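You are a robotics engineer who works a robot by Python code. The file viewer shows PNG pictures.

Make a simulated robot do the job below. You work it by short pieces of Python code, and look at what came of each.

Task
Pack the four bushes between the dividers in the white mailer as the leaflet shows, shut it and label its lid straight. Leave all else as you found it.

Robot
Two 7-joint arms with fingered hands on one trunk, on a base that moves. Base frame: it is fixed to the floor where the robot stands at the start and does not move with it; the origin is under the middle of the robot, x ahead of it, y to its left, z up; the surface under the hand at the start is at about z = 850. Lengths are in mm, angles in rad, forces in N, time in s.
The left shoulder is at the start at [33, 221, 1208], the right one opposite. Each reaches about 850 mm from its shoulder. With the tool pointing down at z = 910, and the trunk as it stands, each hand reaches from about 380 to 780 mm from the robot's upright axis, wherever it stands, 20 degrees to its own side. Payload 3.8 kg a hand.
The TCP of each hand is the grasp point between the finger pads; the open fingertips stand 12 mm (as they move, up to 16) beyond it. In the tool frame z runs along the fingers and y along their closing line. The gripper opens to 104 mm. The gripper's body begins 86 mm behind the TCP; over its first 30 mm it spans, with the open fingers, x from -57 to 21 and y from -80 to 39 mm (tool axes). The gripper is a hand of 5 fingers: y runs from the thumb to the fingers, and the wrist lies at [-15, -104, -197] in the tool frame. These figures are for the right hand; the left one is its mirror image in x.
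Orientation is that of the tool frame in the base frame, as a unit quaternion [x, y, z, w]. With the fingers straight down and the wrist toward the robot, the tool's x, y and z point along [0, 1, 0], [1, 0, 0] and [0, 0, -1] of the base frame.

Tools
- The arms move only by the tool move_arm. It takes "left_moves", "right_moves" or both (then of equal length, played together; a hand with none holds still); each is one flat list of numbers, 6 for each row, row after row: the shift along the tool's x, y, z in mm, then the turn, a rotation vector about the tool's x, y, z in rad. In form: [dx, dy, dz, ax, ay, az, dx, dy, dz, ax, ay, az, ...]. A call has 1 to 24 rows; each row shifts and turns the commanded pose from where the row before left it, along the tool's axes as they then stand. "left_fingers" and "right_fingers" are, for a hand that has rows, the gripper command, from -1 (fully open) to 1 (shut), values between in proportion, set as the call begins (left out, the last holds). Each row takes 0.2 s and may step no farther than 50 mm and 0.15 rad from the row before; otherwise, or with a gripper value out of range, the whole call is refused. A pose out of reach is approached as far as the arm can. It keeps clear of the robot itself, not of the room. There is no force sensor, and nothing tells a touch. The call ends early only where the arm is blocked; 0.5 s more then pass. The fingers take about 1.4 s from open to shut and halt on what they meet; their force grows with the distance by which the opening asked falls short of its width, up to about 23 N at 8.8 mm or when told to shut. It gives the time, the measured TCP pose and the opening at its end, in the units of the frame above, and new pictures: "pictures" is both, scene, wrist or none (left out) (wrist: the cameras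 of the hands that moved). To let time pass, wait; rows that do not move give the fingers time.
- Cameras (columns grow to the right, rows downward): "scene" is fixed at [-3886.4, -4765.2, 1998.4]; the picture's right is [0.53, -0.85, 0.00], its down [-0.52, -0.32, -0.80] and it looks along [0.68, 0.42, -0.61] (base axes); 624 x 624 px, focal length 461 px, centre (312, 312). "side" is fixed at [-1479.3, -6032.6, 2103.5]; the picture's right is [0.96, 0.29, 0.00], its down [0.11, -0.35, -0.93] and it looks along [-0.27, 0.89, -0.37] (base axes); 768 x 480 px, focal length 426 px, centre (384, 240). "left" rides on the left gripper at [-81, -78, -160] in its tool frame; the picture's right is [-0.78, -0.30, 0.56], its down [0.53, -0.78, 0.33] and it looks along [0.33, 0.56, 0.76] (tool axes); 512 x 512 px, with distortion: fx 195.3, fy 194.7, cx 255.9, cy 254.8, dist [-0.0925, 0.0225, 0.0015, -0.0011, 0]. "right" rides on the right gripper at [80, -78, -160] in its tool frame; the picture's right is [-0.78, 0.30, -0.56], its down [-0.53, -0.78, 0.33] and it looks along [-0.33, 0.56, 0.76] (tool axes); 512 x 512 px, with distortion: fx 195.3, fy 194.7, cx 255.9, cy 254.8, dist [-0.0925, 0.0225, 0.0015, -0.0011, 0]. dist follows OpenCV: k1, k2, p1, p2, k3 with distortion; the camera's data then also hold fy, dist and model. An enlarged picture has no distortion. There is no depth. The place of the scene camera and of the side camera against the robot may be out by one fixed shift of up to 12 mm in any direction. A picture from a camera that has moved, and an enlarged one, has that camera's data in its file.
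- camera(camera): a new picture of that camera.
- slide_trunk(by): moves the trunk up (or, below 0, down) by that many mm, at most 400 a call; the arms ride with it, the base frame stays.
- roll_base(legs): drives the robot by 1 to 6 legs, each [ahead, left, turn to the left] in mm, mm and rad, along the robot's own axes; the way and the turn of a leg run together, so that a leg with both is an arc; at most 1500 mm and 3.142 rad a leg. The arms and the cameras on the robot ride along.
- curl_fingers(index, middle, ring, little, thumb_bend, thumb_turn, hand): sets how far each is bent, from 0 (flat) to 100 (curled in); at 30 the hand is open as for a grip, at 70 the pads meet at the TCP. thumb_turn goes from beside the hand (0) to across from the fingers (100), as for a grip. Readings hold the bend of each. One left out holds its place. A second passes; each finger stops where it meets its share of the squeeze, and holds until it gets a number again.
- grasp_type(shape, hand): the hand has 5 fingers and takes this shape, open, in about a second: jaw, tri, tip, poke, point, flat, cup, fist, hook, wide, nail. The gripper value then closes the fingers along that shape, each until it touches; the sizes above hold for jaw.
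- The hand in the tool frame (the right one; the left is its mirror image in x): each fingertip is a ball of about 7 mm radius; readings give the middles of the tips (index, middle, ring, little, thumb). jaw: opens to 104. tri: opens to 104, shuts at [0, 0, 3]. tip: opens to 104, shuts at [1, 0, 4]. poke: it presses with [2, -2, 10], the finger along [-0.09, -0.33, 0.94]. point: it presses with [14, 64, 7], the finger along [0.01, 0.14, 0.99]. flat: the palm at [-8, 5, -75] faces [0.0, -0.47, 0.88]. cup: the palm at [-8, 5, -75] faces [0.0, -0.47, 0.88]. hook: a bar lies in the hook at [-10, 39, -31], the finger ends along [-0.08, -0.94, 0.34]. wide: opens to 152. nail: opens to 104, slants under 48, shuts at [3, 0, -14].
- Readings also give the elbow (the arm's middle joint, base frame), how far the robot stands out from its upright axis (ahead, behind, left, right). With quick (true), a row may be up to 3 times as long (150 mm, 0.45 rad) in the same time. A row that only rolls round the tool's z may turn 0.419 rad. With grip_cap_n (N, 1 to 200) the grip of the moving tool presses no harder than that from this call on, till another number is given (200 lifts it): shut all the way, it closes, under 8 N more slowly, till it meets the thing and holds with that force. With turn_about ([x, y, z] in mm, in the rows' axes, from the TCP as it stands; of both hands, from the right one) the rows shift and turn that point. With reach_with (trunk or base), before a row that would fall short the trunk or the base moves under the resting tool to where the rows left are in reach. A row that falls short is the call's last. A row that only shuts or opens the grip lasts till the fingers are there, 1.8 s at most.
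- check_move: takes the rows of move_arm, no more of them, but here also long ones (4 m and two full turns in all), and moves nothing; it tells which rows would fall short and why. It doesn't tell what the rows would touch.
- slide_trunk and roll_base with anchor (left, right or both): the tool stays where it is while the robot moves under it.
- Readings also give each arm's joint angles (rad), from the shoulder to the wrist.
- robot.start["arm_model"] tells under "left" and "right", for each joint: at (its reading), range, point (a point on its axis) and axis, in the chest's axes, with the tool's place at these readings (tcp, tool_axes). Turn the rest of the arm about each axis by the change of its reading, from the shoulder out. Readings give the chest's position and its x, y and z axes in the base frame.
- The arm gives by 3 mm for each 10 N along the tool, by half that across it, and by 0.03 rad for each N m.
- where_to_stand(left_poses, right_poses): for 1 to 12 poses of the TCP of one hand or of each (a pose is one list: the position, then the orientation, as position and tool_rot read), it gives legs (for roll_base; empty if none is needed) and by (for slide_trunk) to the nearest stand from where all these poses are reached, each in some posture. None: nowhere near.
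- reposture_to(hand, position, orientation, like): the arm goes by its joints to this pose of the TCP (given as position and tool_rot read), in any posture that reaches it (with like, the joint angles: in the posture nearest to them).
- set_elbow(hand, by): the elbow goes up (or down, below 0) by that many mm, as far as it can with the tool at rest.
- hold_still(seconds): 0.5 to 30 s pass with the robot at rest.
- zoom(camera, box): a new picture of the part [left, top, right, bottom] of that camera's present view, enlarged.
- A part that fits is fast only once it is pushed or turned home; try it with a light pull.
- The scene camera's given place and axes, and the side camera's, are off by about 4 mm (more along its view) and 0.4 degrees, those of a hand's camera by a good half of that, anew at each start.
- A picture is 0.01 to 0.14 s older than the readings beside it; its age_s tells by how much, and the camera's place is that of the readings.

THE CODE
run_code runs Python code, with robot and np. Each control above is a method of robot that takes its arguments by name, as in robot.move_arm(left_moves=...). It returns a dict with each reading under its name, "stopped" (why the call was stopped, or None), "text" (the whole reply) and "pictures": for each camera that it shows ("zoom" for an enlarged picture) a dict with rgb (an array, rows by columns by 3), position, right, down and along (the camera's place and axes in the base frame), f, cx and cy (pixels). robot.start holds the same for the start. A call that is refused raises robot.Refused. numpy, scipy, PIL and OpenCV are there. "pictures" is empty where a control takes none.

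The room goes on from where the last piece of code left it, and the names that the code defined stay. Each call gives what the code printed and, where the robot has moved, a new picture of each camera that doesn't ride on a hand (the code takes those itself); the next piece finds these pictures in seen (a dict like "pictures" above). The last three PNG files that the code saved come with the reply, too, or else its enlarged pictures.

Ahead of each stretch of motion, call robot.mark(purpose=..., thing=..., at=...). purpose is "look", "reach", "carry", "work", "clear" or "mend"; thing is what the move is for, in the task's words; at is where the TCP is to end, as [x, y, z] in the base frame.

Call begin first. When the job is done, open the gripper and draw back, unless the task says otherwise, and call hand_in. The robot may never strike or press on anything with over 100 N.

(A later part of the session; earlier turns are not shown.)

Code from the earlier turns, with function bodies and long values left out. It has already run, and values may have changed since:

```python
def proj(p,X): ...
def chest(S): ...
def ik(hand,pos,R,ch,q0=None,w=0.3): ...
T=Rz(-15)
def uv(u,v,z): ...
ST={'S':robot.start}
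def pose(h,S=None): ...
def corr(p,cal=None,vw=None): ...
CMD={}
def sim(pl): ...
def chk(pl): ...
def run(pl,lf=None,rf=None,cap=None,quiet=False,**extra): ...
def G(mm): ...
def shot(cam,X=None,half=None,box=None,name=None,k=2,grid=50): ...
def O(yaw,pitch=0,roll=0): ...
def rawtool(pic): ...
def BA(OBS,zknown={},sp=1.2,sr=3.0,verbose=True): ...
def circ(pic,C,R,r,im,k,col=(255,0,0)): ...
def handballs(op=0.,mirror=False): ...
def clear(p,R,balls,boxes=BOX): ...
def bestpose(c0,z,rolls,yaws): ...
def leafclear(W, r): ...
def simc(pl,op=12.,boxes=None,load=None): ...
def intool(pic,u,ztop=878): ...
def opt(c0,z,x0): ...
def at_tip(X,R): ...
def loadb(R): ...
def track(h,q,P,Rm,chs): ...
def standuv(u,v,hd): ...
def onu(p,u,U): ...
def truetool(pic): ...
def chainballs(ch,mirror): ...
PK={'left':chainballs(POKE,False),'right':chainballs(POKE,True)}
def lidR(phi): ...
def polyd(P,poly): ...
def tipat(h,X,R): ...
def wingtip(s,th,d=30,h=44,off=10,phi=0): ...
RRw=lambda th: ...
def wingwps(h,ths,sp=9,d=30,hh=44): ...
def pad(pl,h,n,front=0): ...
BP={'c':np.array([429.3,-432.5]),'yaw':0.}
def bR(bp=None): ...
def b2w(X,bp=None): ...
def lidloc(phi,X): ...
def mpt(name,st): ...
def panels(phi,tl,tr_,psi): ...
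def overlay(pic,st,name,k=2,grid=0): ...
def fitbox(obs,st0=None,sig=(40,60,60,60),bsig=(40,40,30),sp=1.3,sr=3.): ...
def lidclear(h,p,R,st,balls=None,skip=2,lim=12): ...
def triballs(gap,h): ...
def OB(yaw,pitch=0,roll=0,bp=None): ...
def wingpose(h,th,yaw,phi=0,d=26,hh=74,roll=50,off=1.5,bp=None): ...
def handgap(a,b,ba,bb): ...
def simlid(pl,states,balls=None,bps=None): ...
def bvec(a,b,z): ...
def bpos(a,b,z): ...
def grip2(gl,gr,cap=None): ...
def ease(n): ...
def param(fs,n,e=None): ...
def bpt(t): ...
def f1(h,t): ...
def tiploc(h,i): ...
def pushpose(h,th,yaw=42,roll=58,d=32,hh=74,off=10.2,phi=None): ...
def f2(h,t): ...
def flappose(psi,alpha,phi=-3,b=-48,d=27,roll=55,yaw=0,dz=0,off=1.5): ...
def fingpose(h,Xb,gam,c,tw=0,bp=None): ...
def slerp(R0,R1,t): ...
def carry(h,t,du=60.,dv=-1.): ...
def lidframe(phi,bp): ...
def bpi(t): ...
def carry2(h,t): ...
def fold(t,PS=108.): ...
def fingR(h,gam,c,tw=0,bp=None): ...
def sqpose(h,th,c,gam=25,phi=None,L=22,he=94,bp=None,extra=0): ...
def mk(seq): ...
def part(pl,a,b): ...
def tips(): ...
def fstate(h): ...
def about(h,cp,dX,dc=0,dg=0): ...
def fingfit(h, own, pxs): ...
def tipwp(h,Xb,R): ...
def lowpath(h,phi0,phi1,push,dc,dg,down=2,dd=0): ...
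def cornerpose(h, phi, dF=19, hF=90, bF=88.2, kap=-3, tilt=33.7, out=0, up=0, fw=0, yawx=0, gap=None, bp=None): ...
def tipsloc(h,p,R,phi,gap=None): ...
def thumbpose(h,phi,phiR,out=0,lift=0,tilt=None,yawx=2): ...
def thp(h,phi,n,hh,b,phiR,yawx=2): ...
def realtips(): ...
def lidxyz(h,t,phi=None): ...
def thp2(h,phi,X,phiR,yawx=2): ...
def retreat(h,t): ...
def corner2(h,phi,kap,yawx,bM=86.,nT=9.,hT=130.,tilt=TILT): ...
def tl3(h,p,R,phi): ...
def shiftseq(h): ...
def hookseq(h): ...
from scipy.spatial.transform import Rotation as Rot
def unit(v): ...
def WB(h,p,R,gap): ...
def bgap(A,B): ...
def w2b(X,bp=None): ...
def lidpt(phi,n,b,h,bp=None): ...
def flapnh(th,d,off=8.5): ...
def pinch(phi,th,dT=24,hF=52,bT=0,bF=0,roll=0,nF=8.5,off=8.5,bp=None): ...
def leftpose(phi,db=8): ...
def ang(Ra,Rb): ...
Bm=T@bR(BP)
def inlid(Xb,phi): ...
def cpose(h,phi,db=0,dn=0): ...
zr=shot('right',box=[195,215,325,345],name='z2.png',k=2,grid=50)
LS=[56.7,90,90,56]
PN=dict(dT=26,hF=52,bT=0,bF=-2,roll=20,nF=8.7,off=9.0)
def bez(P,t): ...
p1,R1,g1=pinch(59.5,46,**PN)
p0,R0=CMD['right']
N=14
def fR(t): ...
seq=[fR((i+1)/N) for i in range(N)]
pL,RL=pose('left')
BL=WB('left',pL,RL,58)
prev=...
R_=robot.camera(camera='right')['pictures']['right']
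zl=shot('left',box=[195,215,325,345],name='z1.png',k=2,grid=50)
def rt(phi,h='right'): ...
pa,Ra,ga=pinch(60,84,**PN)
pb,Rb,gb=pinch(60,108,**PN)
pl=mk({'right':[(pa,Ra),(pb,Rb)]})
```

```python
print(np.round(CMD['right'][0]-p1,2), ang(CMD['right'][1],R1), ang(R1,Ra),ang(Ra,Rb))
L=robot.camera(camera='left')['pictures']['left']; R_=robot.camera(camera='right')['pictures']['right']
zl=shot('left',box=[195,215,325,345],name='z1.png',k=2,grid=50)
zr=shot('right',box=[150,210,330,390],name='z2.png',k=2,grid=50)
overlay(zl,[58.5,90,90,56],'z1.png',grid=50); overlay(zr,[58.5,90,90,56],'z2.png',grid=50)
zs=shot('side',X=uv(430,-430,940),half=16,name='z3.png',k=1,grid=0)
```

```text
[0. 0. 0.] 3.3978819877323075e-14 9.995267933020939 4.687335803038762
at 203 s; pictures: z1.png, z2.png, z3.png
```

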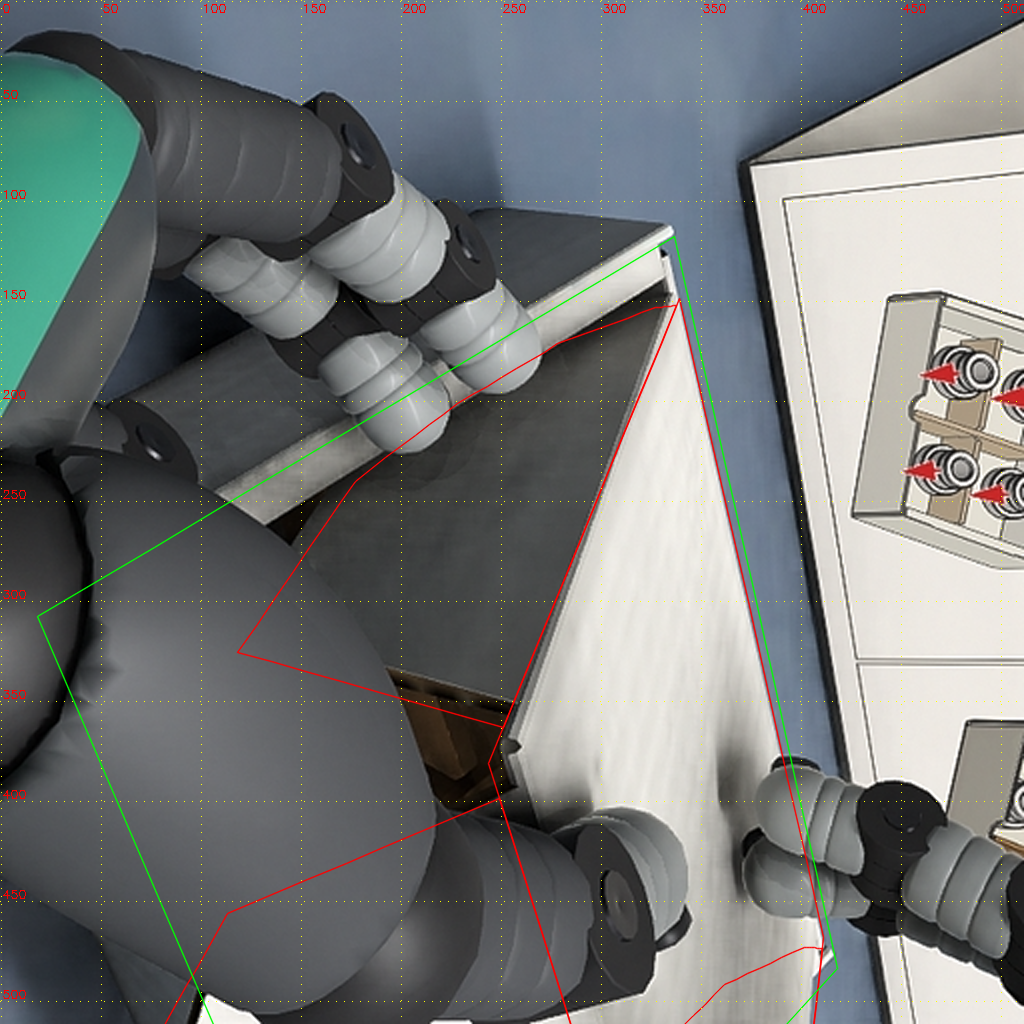

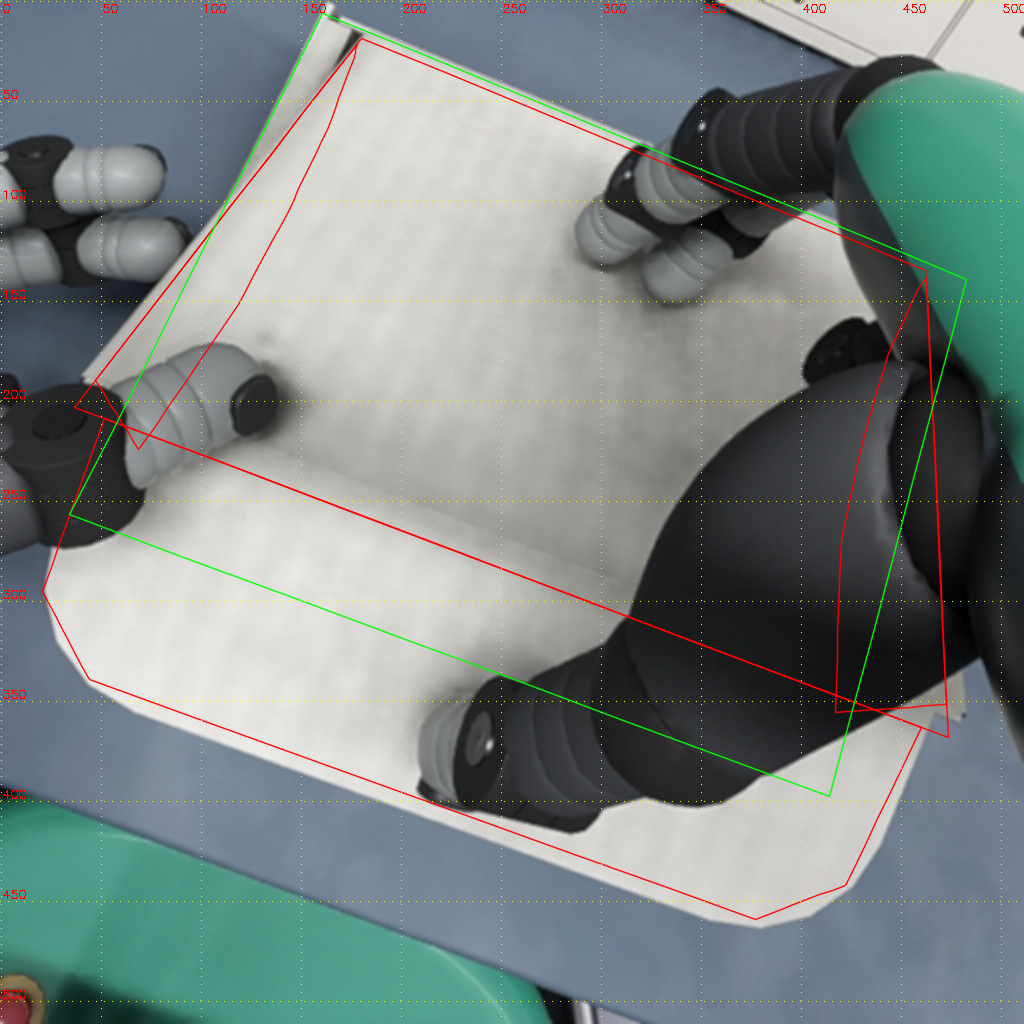

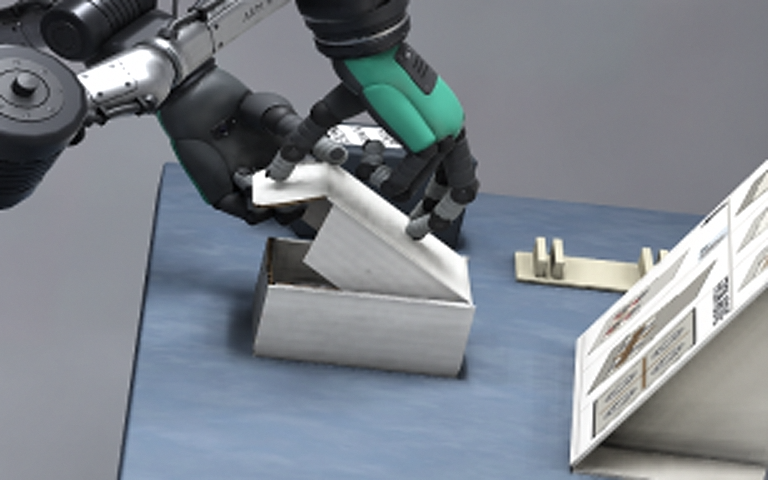

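```python
pb,Rb,gb=pinch(61.5,108,**PN)
best=min(((abs(ang(R1,pinch(61,t,**PN)[1])-ang(pinch(61,t,**PN)[1],Rb)),t) for t in range(60,90)))
pa,Ra,ga=pinch(61,best[1],**PN); print(best,ang(R1,Ra),ang(Ra,Rb),gb)
pl=mk({'right':[(pa,Ra),(pb,Rb)]})
robot.mark(purpose='work',thing='front flap of the mailer lid',at=[float(x) for x in pb.round()])
r=run(pl,rf=G(gb))
print(gb,ST['S']['right_fingertips']); print(rt(61))
LS=[61,90,90,108]
L=robot.camera(camera='left')['pictures']['left']; R_=robot.camera(camera='right')['pictures']['right']
zl=shot('left',box=[195,215,325,345],name='z1.png',k=2,grid=50)
zr=shot('right',box=[150,210,330,390],name='z2.png',k=2,grid=50)
overlay(zl,LS,'z1.png',grid=50); overlay(zr,LS,'z2.png',grid=50)
zs=shot('side',X=uv(430,-430,940),half=16,name='z3.png',k=1,grid=0)
```

```text
(np.float64(0.19557884762766253), 72) 8.188651623057023 7.9930727754293605 66.80476969601656
right rows 2 err uvz [-1.9 -0.4  2.1] rot err deg [-0.06  0.03  0.32]
t 203.9 stopped None base [-203.6, -369.1, -0.25] chest [-211.4, -370.7, 1210.7]
  right xyz [ 271.5 -516.   947.7] uvz [ 395.8 -428.1  947.7] gap 72.0 elbow uv [ 126. -771. 1036.] q [ 0.84  0.59 -0.92  1.99  0.56 -1.35  1.19]
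66.80476969601656 [[8.9, 41.7, 4.2], [-9.4, 42.1, 3.5], [-24.7, -7.5, -56.9], [-36.6, -8.6, -62.2], [-0.2, -44.8, 3.1]]
[[ 14.7   6.3  54.7]
 [ 10.1 -11.2  52.1]
 [-28.5  -1.  129.8]]
at 204 s; pictures: scene, side, z1.png, z2.png, z3.png
```

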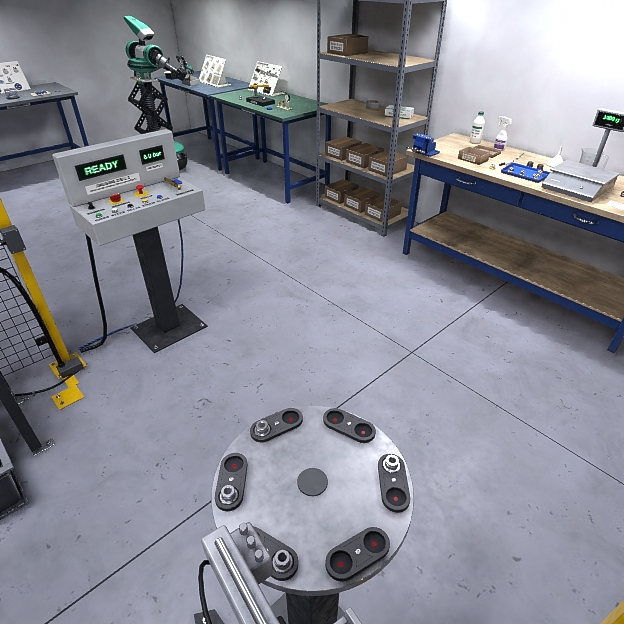

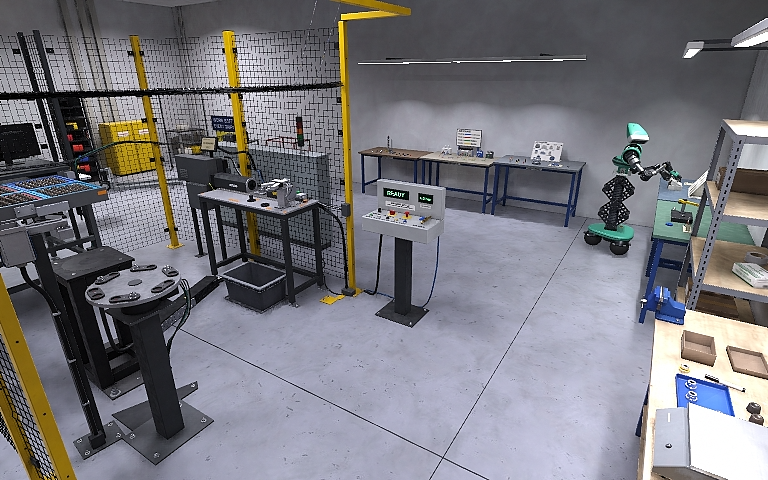

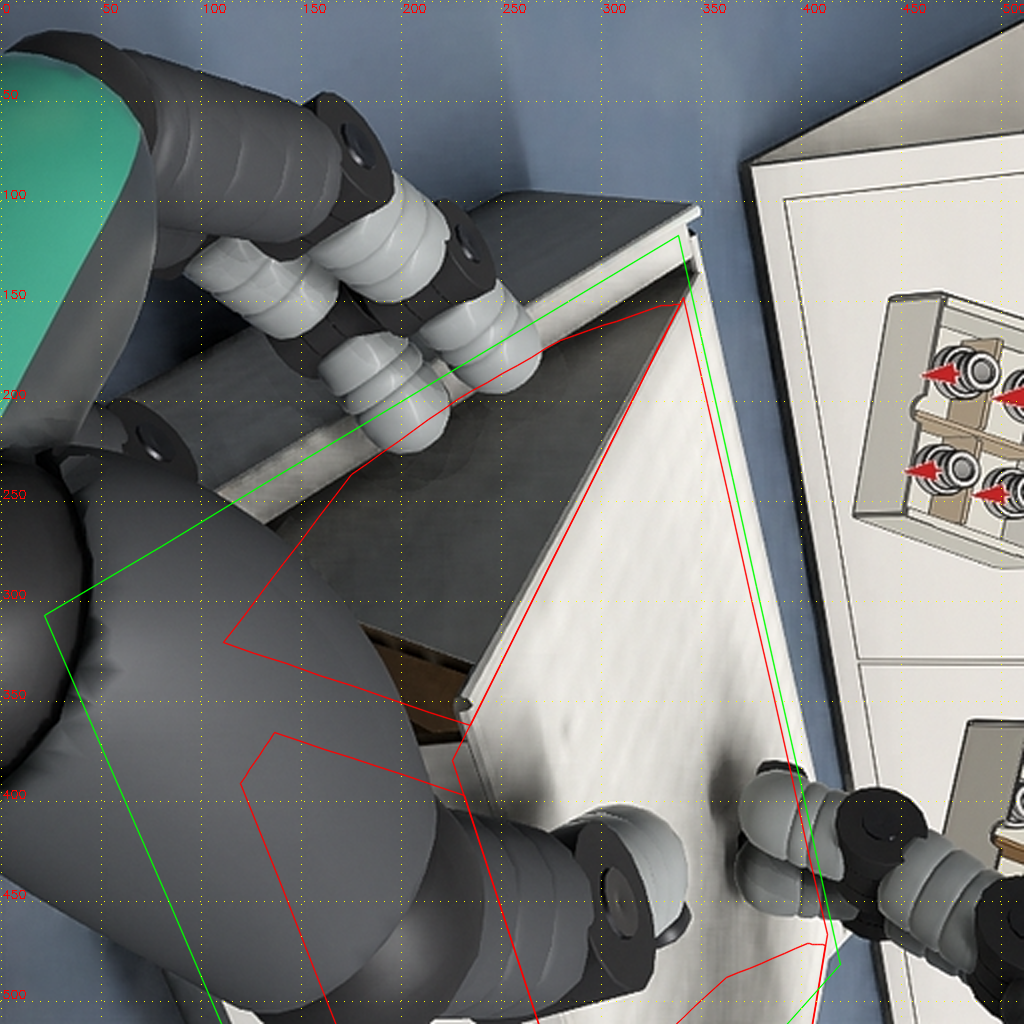

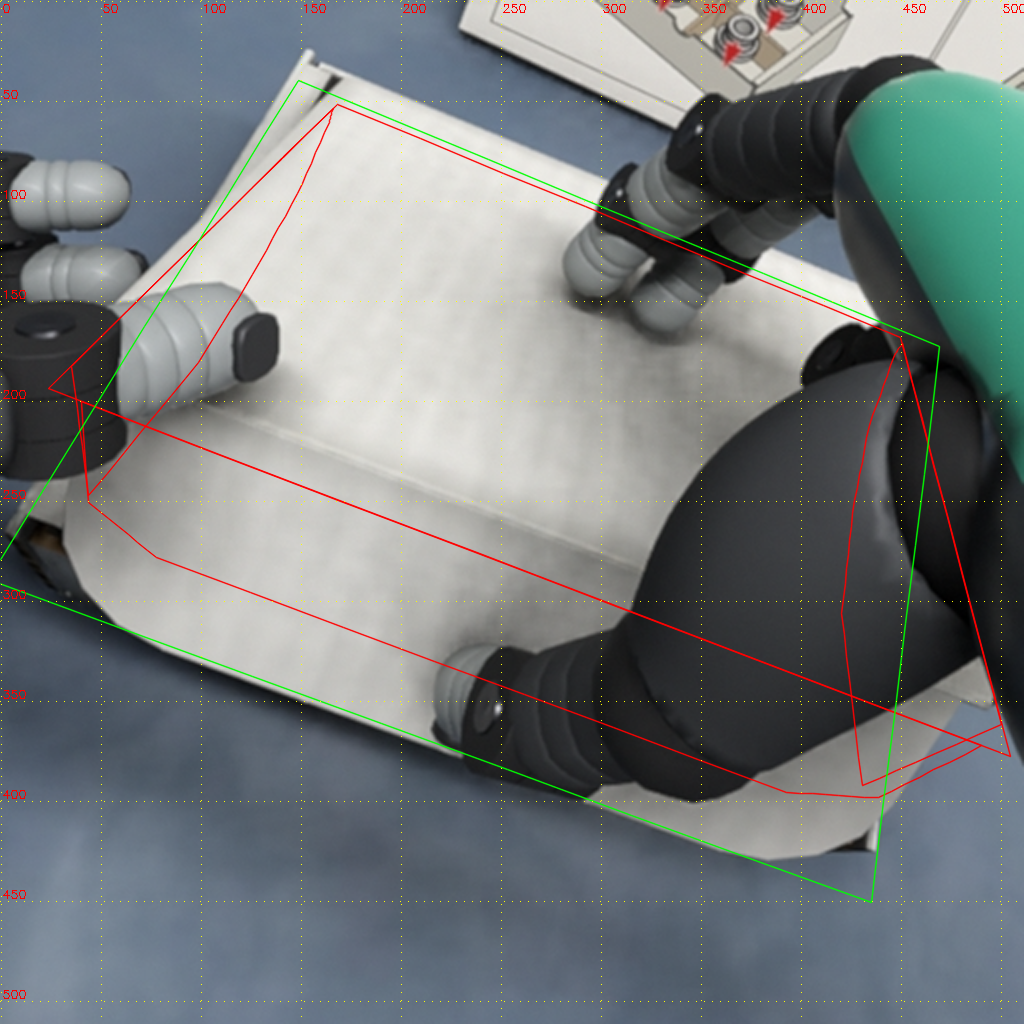

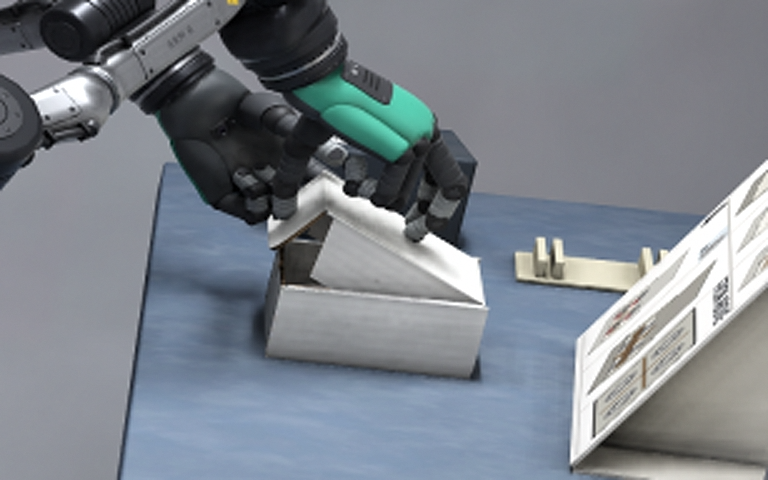

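```python
L=robot.camera(camera='left')['pictures']['left']; R_=robot.camera(camera='right')['pictures']['right']
zl=shot('left',box=[195,215,325,345],name='z1.png',k=2,grid=50)
zr=shot('right',box=[140,210,340,410],name='z2.png',k=2,grid=50)
zs=shot('side',X=uv(430,-480,920),half=9,name='z3.png',k=1,grid=0)
r=robot.check_move(right_moves=[0,0,0,0,0,0]); print({k:r[k] for k in r if 'gap' in k or 'tips' in k})
```

```text
{'right fingertips at the last pose, as now bent (base frame)': [[315.0, -518.0, 945.0], [312.0, -535.0, 940.0], [256.0, -556.0, 993.0], [251.0, -567.0, 995.0], [234.0, -503.0, 944.0]]}
at 204 s; pictures: scene, side, z1.png, z2.png, z3.png
```

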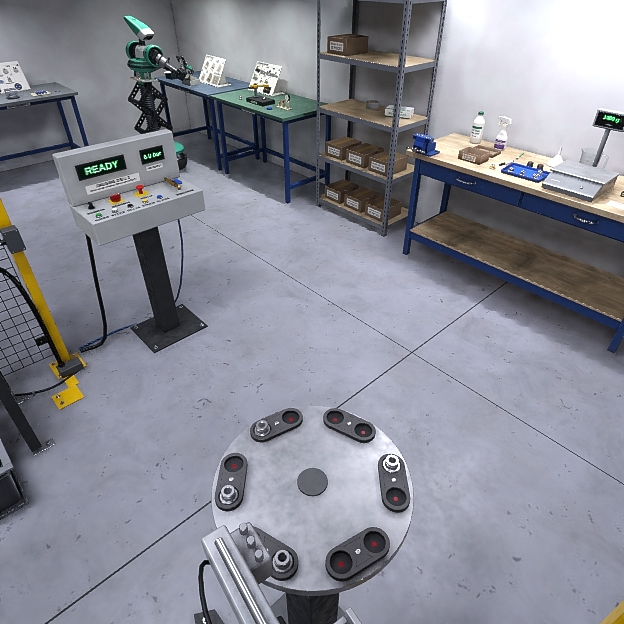

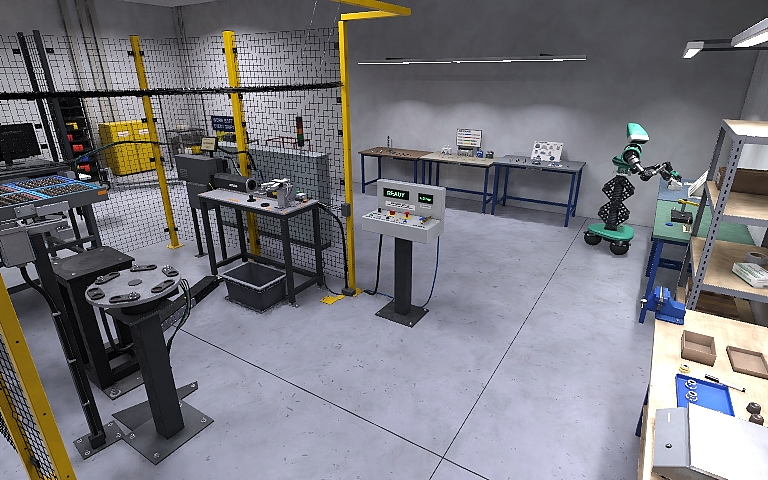

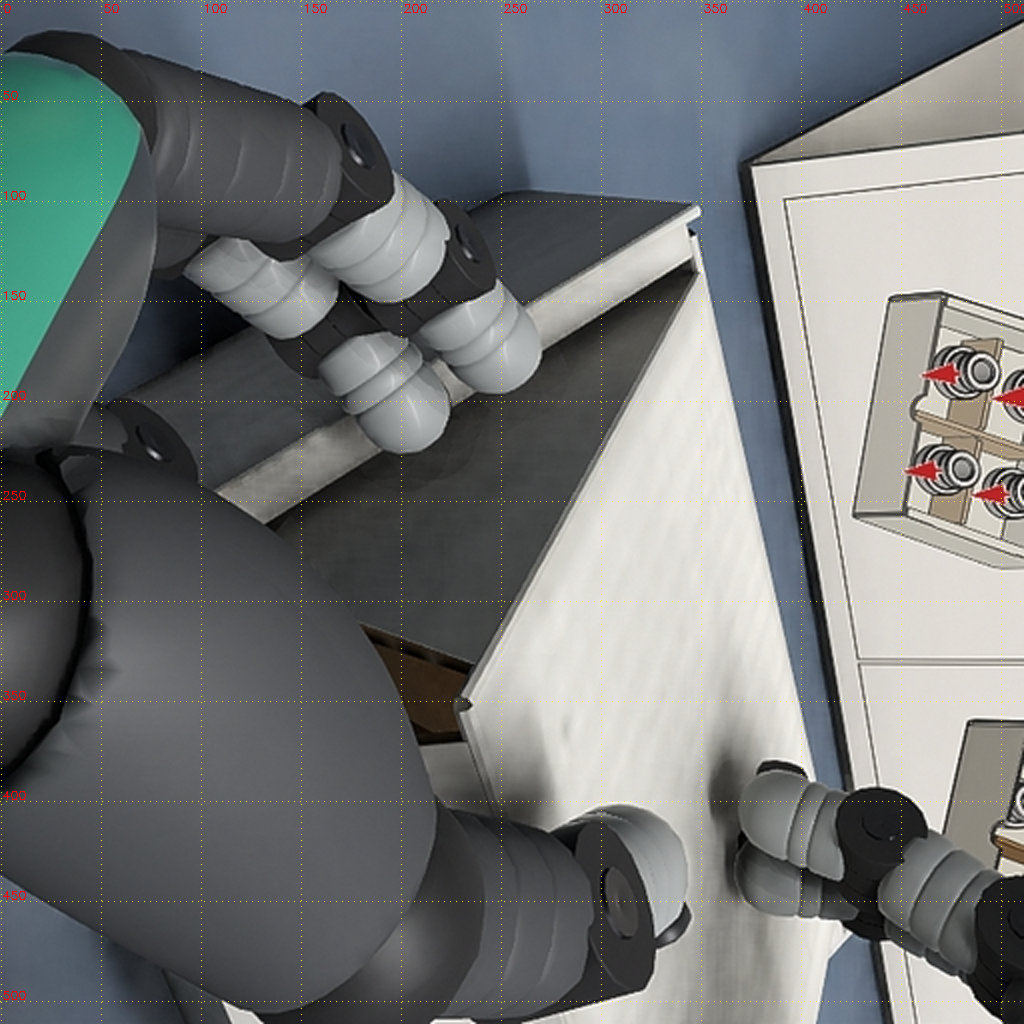

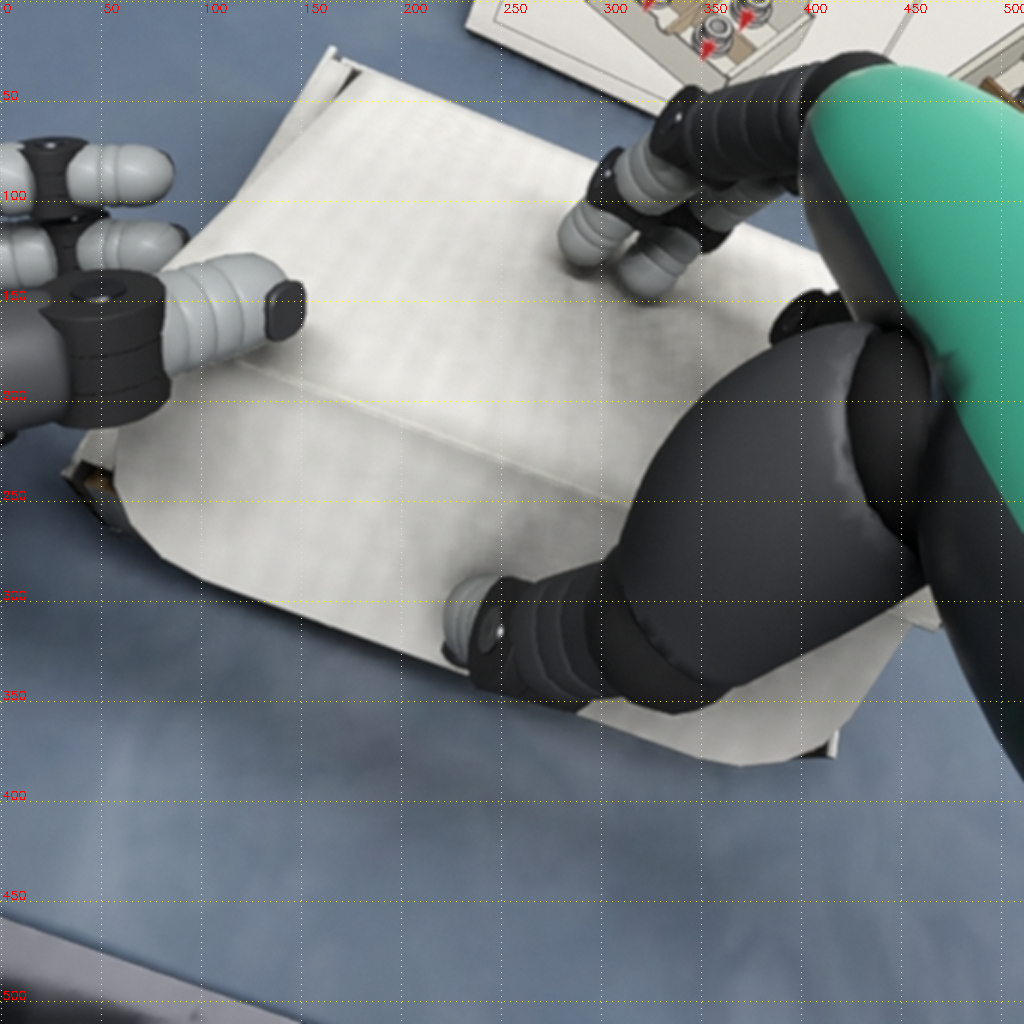

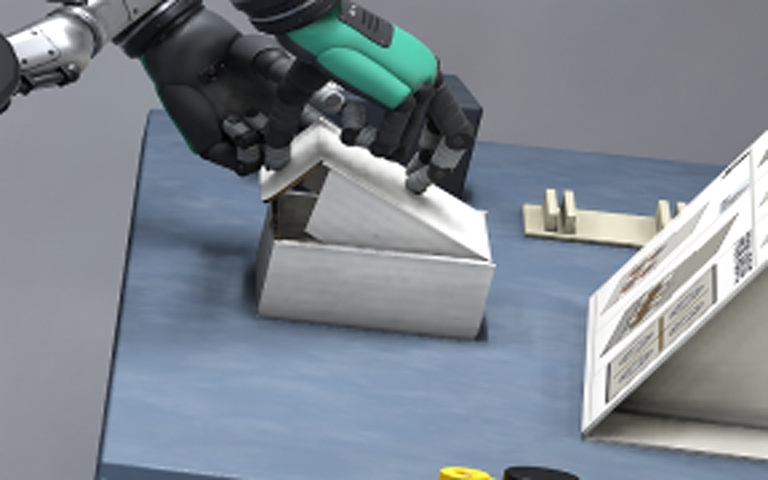

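```python
LS=[63,90,90,80]
fitbox(obs=[(zl,(232,352),('lid',78,124)),(zl,(349,105),'oBL'),(zr,(165,24),'oBL'),(zr,(31,236),'oFL'),(zr,(417,378),'oFR'),(zr,(468,313),('lid',-78,124))],sig=(40,1,1,1))
print(BP,LS,rt(LS[0]))
for fl in (72,78,84,90):
    st=[LS[0],90,90,fl]
    print(fl,proj(corr(zr),np.array([T@b2w(mpt(('flap',b,48.5),st)) for b in (50,25,-50)])).round())
Bm=T@bR(BP)
pL,RL=CMD['left']; print((Bm.T@RL).round(2), w2b(pL).round())
pRn,RRn=pose('right'); BRn=WB('right',pRn,RRn,72)
# leaflet plane: bottom edge u=558,z=850 ; top u=711,z=1116 ; v from -774 to -357
nl=unit([-(1116-850),0,711-558])
def envclear(Bw,phi):
    Xb=w2b(Bw[:,:3]); r=Bw[:,3]
    # box body as a solid, lid as a wedge
    d=np.abs(Xb-[0,0,878.5])-[65,89.3,28.5]; dbox=np.linalg.norm(np.maximum(d,0),axis=1)+np.minimum(d.max(1),0)-r
    o,A=lidframe(phi,BP); Y=(Bw[:,:3]-o)@A
    d=np.abs(Y-[-20,0,62])-[21.5,79.5,63.5]; dl=np.linalg.norm(np.maximum(d,0),axis=1)+np.minimum(d.max(1),0)-r
    dl=np.where(Xb[:,2]<907,np.maximum(dl,dbox),dl)
    U=Bw[:,:3]@T; dn=(U-[558,0,850])@nl; dv=np.maximum(U[:,1]+357,0)
    dle=np.where(dn>0,np.hypot(dn,dv),dv)-r
    dt=np.where(U[:,0]>270-r,U[:,2]-850-r,99)
    return dbox,dl,dle,dt,Xb
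rng=np.random.default_rng(0); out=[]
for g in (0,30,58):
    B0=triballs(g,'left')
    for R in Rot.random(9000,random_state=1).as_matrix():
        Rb_=Bm.T@R
        if Rb_[2,2]>0.1 or Rb_[0,2]<-0.5 or Rb_[1,2]>0.3: continue
        for k in (0,15,30):
            p=bpos(65+B0[k,3],12,892)-R@B0[k,:3]
            Bw=B0.copy(); Bw[:,:3]=B0[:,:3]@R.T+p
            dbox,dl,dle,dt,Xb=envclear(Bw,LS[0])
            m=np.ones(100,bool); m[k:k+6]=False
            if dbox.min()<-1.5 or dbox[m].min()<1 or dl[m].min()<4 or dle.min()<10 or dt.min()<6: continue
            hg=bgap(Bw,BRn)[0]
            if hg<12: continue
            out.append((ang(RL,R),g,k,R,p,hg,dle.min()))
out.sort(key=lambda x:x[0]); print(len(out))
qL=np.array(ST['S']['left_joint angles']); ch=chest(ST['S'])
for a,g,k,R,p,hg,dle in out[:25]:
    q,e,el=ik('left',p,R,ch,qL); Rb_=Bm.T@R
    print(round(a),g,k,'y',Rb_[:,1].round(2),'z',Rb_[:,2].round(2),'hg',round(hg),'leaf',round(dle),'ik',round(e,1),q.round(1))
```

```text
res [0.2 0.3 0.2 0.2 0.7 0.6]
box [ 424.3 -423.5    0.5] phi,wL,wR,flap [62.8 90.  90.  80. ] [[0.7, -0.1, -0.2, 0.4, 0.9, -0.1], [-0.1, 0.5, 0.0, -0.2, -0.3, 0.2]]
{'c': array([ 424.25949178, -423.48294025]), 'yaw': 0.4938455358964698} [62.76926399220408, 90.0, 90.0, 80.0] [[ 12.5   4.5  61.9]
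 [  7.7 -13.   59.4]
 [-28.5  -2.7 138.3]]
72 [[ 95. 303.]
 [160. 326.]
 [346. 393.]]
78 [[101. 294.]
 [164. 317.]
 [345. 382.]]
84 [[107. 285.]
 [168. 307.]
 [344. 371.]]
90 [[113. 275.]
 [173. 297.]
 [344. 359.]]
[[-0.61  0.41  0.67]
 [-0.4   0.57 -0.71]
 [-0.68 -0.71 -0.18]] [-27.  80. 954.]
54
69 58 30 y [ 0.11  0.72 -0.69] z [-0.29 -0.64 -0.71] hg 22 leaf 40 ik 9.3 [ 1.5 -0.2 -1.2  0.2  1.3 -1.6  1.7]
70 58 30 y [ 0.13  0.7  -0.71] z [-0.32 -0.65 -0.69] hg 25 leaf 37 ik 11.2 [ 1.5 -0.2 -1.2  0.2  1.3 -1.6  1.7]
76 58 30 y [ 0.31  0.64 -0.7 ] z [-0.42 -0.57 -0.71] hg 12 leaf 40 ik 10.3 [ 1.5 -0.2 -1.3  0.2  1.3 -1.6  1.4]
76 58 30 y [ 0.23  0.82 -0.52] z [-0.33 -0.44 -0.84] hg 16 leaf 47 ik 17.2 [ 1.5 -0.3 -1.3  0.2  1.2 -1.6  1.7]
78 58 30 y [ 0.37  0.76 -0.53] z [-0.36 -0.41 -0.84] hg 13 leaf 45 ik 7.1 [ 1.5 -0.3 -1.3  0.2  1.2 -1.6  1.5]
84 58 30 y [ 0.14  0.84 -0.52] z [-0.46 -0.41 -0.79] hg 22 leaf 12 ik 43.8 [ 1.5 -0.3 -1.4  0.2  1.3 -1.7  1.7]
89 0 30 y [ 0.32  0.83 -0.46] z [-0.49 -0.27 -0.83] hg 42 leaf 15 ik 40.1 [ 1.5 -0.3 -1.4  0.2  1.1 -1.6  1.5]
97 0 30 y [0.2  0.98 0.07] z [-0.29  0.13 -0.95] hg 16 leaf 13 ik 56.9 [ 1.4 -0.4 -1.6  0.3  0.9 -1.8  1.9]
97 58 15 y [0.2  0.98 0.07] z [-0.29  0.13 -0.95] hg 31 leaf 16 ik 42.0 [ 1.4 -0.4 -1.3  0.2  0.6 -1.8  1.8]
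99 30 15 y [ 0.52  0.83 -0.22] z [-0.42  0.02 -0.91] hg 37 leaf 28 ik 32.1 [ 1.5 -0.3 -1.5  0.2  1.  -1.6  1.4]
99 58 15 y [ 0.52  0.83 -0.22] z [-0.42  0.02 -0.91] hg 42 leaf 16 ik 33.5 [ 1.5 -0.3 -1.5  0.2  0.9 -1.6  1.4]
108 0 15 y [ 0.77  0.49 -0.41] z [-0.5   0.06 -0.87] hg 30 leaf 24 ik 19.2 [ 1.4 -0.3 -1.1  0.2  0.7 -1.5  0.9]
138 58 15 y [ 0.28 -0.48  0.83] z [-0.38 -0.85 -0.36] hg 37 leaf 11 ik 56.1 [ 1.1  0.1 -0.9  0.2 -0.5  1.5  1.6]
143 0 0 y [ 0.3  -0.76  0.58] z [-0.36 -0.65 -0.67] hg 60 leaf 10 ik 35.9 [ 1.2  0.1 -1.   0.2 -0.8  1.4  1.7]
143 30 15 y [ 0.3  -0.76  0.58] z [-0.36 -0.65 -0.67] hg 43 leaf 19 ik 32.2 [ 1.2  0.  -1.2  0.2 -0.6  1.4  1.7]
143 58 15 y [ 0.3  -0.76  0.58] z [-0.36 -0.65 -0.67] hg 47 leaf 19 ik 33.4 [ 1.3  0.  -1.1  0.2 -0.7  1.4  1.8]
144 30 15 y [ 0.25 -0.73  0.63] z [-0.4  -0.68 -0.62] hg 40 leaf 16 ik 42.8 [ 1.2  0.  -0.9  0.2 -0.9  1.4  1.7]
144 58 15 y [ 0.25 -0.73  0.63] z [-0.4  -0.68 -0.62] hg 42 leaf 17 ik 43.2 [ 1.2  0.  -1.1  0.2 -0.6  1.4  1.7]
144 0 0 y [ 0.25 -0.7   0.67] z [-0.31 -0.71 -0.63] hg 60 leaf 14 ik 37.7 [ 1.2  0.1 -0.9  0.2 -0.8  1.4  1.6]
144 30 15 y [ 0.25 -0.7   0.67] z [-0.31 -0.71 -0.63] hg 39 leaf 24 ik 32.0 [ 1.2  0.  -1.   0.2 -0.7  1.4  1.6]
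144 58 15 y [ 0.25 -0.7   0.67] z [-0.31 -0.71 -0.63] hg 40 leaf 26 ik 32.2 [ 1.2  0.  -1.   0.2 -0.7  1.4  1.7]
146 0 0 y [ 0.35 -0.88  0.3 ] z [-0.33 -0.42 -0.85] hg 55 leaf 17 ik 13.1 [ 1.3  0.  -1.5  0.2 -0.6  1.3  1.9]
147 0 0 y [ 0.28 -0.83  0.48] z [-0.3  -0.55 -0.78] hg 56 leaf 19 ik 22.2 [ 1.3  0.1 -1.1  0.2 -0.8  1.4  1.7]
149 30 15 y [ 0.11 -0.53  0.84] z [-0.41 -0.79 -0.45] hg 32 leaf 13 ik 65.0 [ 1.2  0.  -0.8  0.2 -0.8  1.6  1.5]
149 58 15 y [ 0.11 -0.53  0.84] z [-0.41 -0.79 -0.45] hg 25 leaf 15 ik 62.9 [ 1.2  0.  -1.   0.2 -0.6  1.5  1.5]
at 204 s; pictures: none, as the robot has not moved
```

```python
shL=None
def search(shapes,zc=903,bs=(15,35,50),N=12000):
    out=[]
    Rs=Rot.random(N,random_state=2).as_matrix()
    for nm,B0,ks in shapes:
        for R in Rs:
            Rb_=Bm.T@R
            if Rb_[2,2]>0.0 or Rb_[1,2]>0.3: continue
            BRo=B0[:,:3]@R.T
            for k in ks:
              for b in bs:
                p=bpos(65+B0[k,3]+0.5,b,zc)-BRo[k]
                wr=w2b(p+R@np.array([15,-104,-197]))
                if wr[0]>75: continue
                Bw=B0.copy(); Bw[:,:3]=BRo+p
                dbox,dl,dle,dt,Xb=envclear(Bw,LS[0])
                m=np.ones(len(B0),bool); m[k:k+6]=False
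                if dbox.min()<-1.5 or dl.min()<-1.5 or dbox[m].min()<2 or dl[m].min()<4 or dle.min()<10 or dt.min()<6: continue
                hg=bgap(Bw,BRn)[0]
                if hg<12: continue
                out.append((ang(RL,R),nm,k,b,R,p,hg,dle.min(),wr)); break
    out.sort(key=lambda x:x[0]); return out
out=search([('g0',triballs(0,'left'),(0,15,30)),('g30',triballs(30,'left'),(0,15,30)),('g58',triballs(58,'left'),(0,15,30)),('g100',triballs(100,'left'),(0,15,30)),('poke',PK['left'],(0,))])
print(len(out)); n=0; cnt={}
for a,g,k,b,R,p,hg,dle,wr in out:
    if cnt.get((g,k,b),0)>=2: continue
    q,e,el=ik('left',p,R,ch,qL); Rb_=Bm.T@R
    if e>0.5 or q[3]<0.45: continue
    cnt[(g,k,b)]=cnt.get((g,k,b),0)+1
    print(round(a),g,k,'b',b,'y',Rb_[:,1].round(2),'z',Rb_[:,2].round(2),'hg',round(hg),'leaf',round(dle),'wr',wr.round(),q.round(1)); n+=1
    if n>30: break
```

```text
621
48 g100 30 b 50 y [ 0.32  0.35 -0.88] z [-0.06 -0.92 -0.38] hg 16 leaf 54 wr [  26.  180. 1120.] [ 0.9  0.3 -0.6  1.3  1.  -1.5  1.8]
51 g100 30 b 50 y [ 0.27  0.3  -0.91] z [-0.1  -0.94 -0.34] hg 24 leaf 51 wr [  43.  191. 1117.] [ 1.   0.3 -0.6  1.2  1.2 -1.5  1.8]
57 g100 30 b 15 y [ 0.22  0.31 -0.93] z [-0.19 -0.92 -0.35] hg 21 leaf 45 wr [  69.  152. 1121.] [ 1.1  0.1 -0.5  1.   1.  -1.6  1.7]
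57 g100 15 b 50 y [-0.19  0.95 -0.25] z [ 0.41 -0.15 -0.9 ] hg 27 leaf 72 wr [ -12.   32. 1089.] [ 1.   0.1 -0.9  1.3  0.3 -1.9  2.6]
58 g100 15 b 50 y [-0.24  0.92 -0.32] z [ 0.31 -0.24 -0.92] hg 42 leaf 72 wr [   8.   50. 1098.] [ 1.1  0.2 -1.   1.2  0.5 -1.9  2.6]
60 g58 15 b 50 y [ 0.08  0.9  -0.42] z [ 0.05 -0.43 -0.9 ] hg 56 leaf 64 wr [  43.   75. 1111.] [ 1.2  0.2 -1.   1.   0.7 -1.8  2.2]
61 g100 30 b 35 y [ 0.34  0.25 -0.91] z [-0.29 -0.89 -0.35] hg 13 leaf 42 wr [  71.  176. 1119.] [ 1.1  0.2 -0.5  1.   1.1 -1.6  1.5]
63 g30 15 b 50 y [ 0.64  0.44 -0.63] z [-0.21 -0.69 -0.69] hg 64 leaf 27 wr [  52.  161. 1088.] [ 1.   0.2 -0.6  1.1  0.8 -1.5  1.3]
64 g58 15 b 50 y [ 0.12  0.9  -0.41] z [-0.02 -0.41 -0.91] hg 57 leaf 62 wr [  55.   73. 1113.] [ 1.2  0.1 -0.9  0.9  0.6 -1.8  2. ]
64 g30 15 b 50 y [ 0.25  0.86 -0.44] z [-0.07 -0.44 -0.9 ] hg 55 leaf 50 wr [  51.   70. 1117.] [ 1.1  0.1 -0.8  1.   0.6 -1.8  1.9]
65 g100 15 b 35 y [-0.13  0.95 -0.28] z [ 0.12 -0.27 -0.96] hg 44 leaf 72 wr [  41.   42. 1106.] [ 1.2  0.1 -0.9  1.   0.5 -1.9  2.3]
65 g30 15 b 35 y [ 0.7   0.37 -0.61] z [-0.22 -0.7  -0.68] hg 55 leaf 20 wr [  50.  153. 1083.] [ 1.   0.2 -0.6  1.1  0.8 -1.4  1.3]
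66 g100 15 b 35 y [-0.03  0.98 -0.18] z [ 0.16 -0.17 -0.97] hg 30 leaf 72 wr [  27.   22. 1103.] [ 1.1  0.  -1.   1.   0.4 -1.9  2.3]
67 g0 30 b 35 y [ 0.32  0.91 -0.28] z [ 0.01 -0.3  -0.95] hg 17 leaf 59 wr [  29.   -4. 1125.] [ 1.3  0.  -1.2  0.9  0.7 -1.7  2. ]
67 g58 15 b 35 y [ 0.32  0.91 -0.28] z [ 0.01 -0.3  -0.95] hg 40 leaf 46 wr [  34.   38. 1111.] [ 1.2  0.1 -1.   1.   0.5 -1.7  2. ]
67 g30 30 b 35 y [ 0.57  0.55 -0.6 ] z [-0.24 -0.59 -0.77] hg 15 leaf 55 wr [  43.   88. 1132.] [ 1.1  0.1 -0.7  1.1  0.7 -1.6  1.5]
68 g58 30 b 50 y [ 0.51  0.31 -0.8 ] z [-0.38 -0.75 -0.54] hg 16 leaf 45 wr [  72.  162. 1121.] [ 1.2  0.3 -0.8  1.   1.2 -1.5  1.4]
69 g58 15 b 35 y [ 0.32  0.93 -0.17] z [ 0.09 -0.21 -0.97] hg 25 leaf 51 wr [  19.   17. 1107.] [ 1.2  0.1 -1.1  1.1  0.5 -1.8  2.1]
69 g100 15 b 15 y [ 0.32  0.93 -0.17] z [ 0.09 -0.21 -0.97] hg 26 leaf 55 wr [  25.   17. 1103.] [ 1.2  0.1 -1.1  1.   0.4 -1.7  2. ]
70 g100 15 b 15 y [ 0.3   0.95 -0.12] z [ 0.11 -0.16 -0.98] hg 19 leaf 59 wr [  22.    7. 1102.] [ 1.2  0.1 -1.1  1.   0.4 -1.8  2.1]
70 g30 15 b 35 y [ 0.54  0.72 -0.43] z [-0.14 -0.42 -0.9 ] hg 44 leaf 35 wr [  44.   68. 1115.] [ 1.1  0.1 -0.8  1.   0.5 -1.7  1.6]
70 g58 15 b 15 y [ 0.54  0.72 -0.43] z [-0.14 -0.42 -0.9 ] hg 37 leaf 17 wr [  52.   58. 1109.] [ 1.1  0.  -0.8  0.9  0.5 -1.6  1.6]
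70 poke 0 b 50 y [ 0.54  0.72 -0.43] z [-0.14 -0.42 -0.9 ] hg 32 leaf 72 wr [  28.   68. 1126.] [ 1.1  0.1 -0.8  1.1  0.5 -1.7  1.6]
70 g0 15 b 50 y [ 0.63  0.57 -0.52] z [-0.21 -0.52 -0.83] hg 58 leaf 52 wr [  43.  108. 1116.] [ 1.   0.2 -0.7  1.1  0.6 -1.6  1.4]
70 g30 30 b 50 y [ 0.63  0.57 -0.52] z [-0.21 -0.52 -0.83] hg 19 leaf 57 wr [  31.   86. 1134.] [ 1.   0.1 -0.7  1.2  0.6 -1.7  1.5]
70 poke 0 b 50 y [ 0.63  0.57 -0.52] z [-0.21 -0.52 -0.83] hg 42 leaf 64 wr [  34.  105. 1121.] [ 1.   0.2 -0.7  1.2  0.6 -1.6  1.5]
71 g100 30 b 35 y [ 0.32  0.75 -0.58] z [-0.27 -0.51 -0.82] hg 14 leaf 52 wr [  71.   18. 1160.] [ 1.3 -0.1 -0.9  0.6  0.8 -1.7  1.7]
71 g0 15 b 35 y [ 0.83  0.03 -0.56] z [-0.33 -0.78 -0.53] hg 60 leaf 27 wr [  52.  198. 1054.] [ 0.9  0.2 -0.5  1.   1.1 -1.3  0.8]
72 g0 30 b 15 y [ 0.34  0.9  -0.28] z [-0.08 -0.27 -0.96] hg 17 leaf 58 wr [  45.  -28. 1127.] [ 1.3 -0.2 -1.   0.7  0.5 -1.7  1.9]
72 g0 15 b 50 y [ 0.81  0.39 -0.44] z [-0.17 -0.56 -0.81] hg 59 leaf 46 wr [  20.  136. 1101.] [ 1.   0.3 -0.7  1.3  0.7 -1.4  1.3]
72 g30 15 b 15 y [ 0.81  0.39 -0.44] z [-0.17 -0.56 -0.81] hg 38 leaf 17 wr [  32.  107. 1095.] [ 1.   0.2 -0.8  1.2  0.8 -1.3  1.3]
at 204 s; pictures: none, as the robot has not moved
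```

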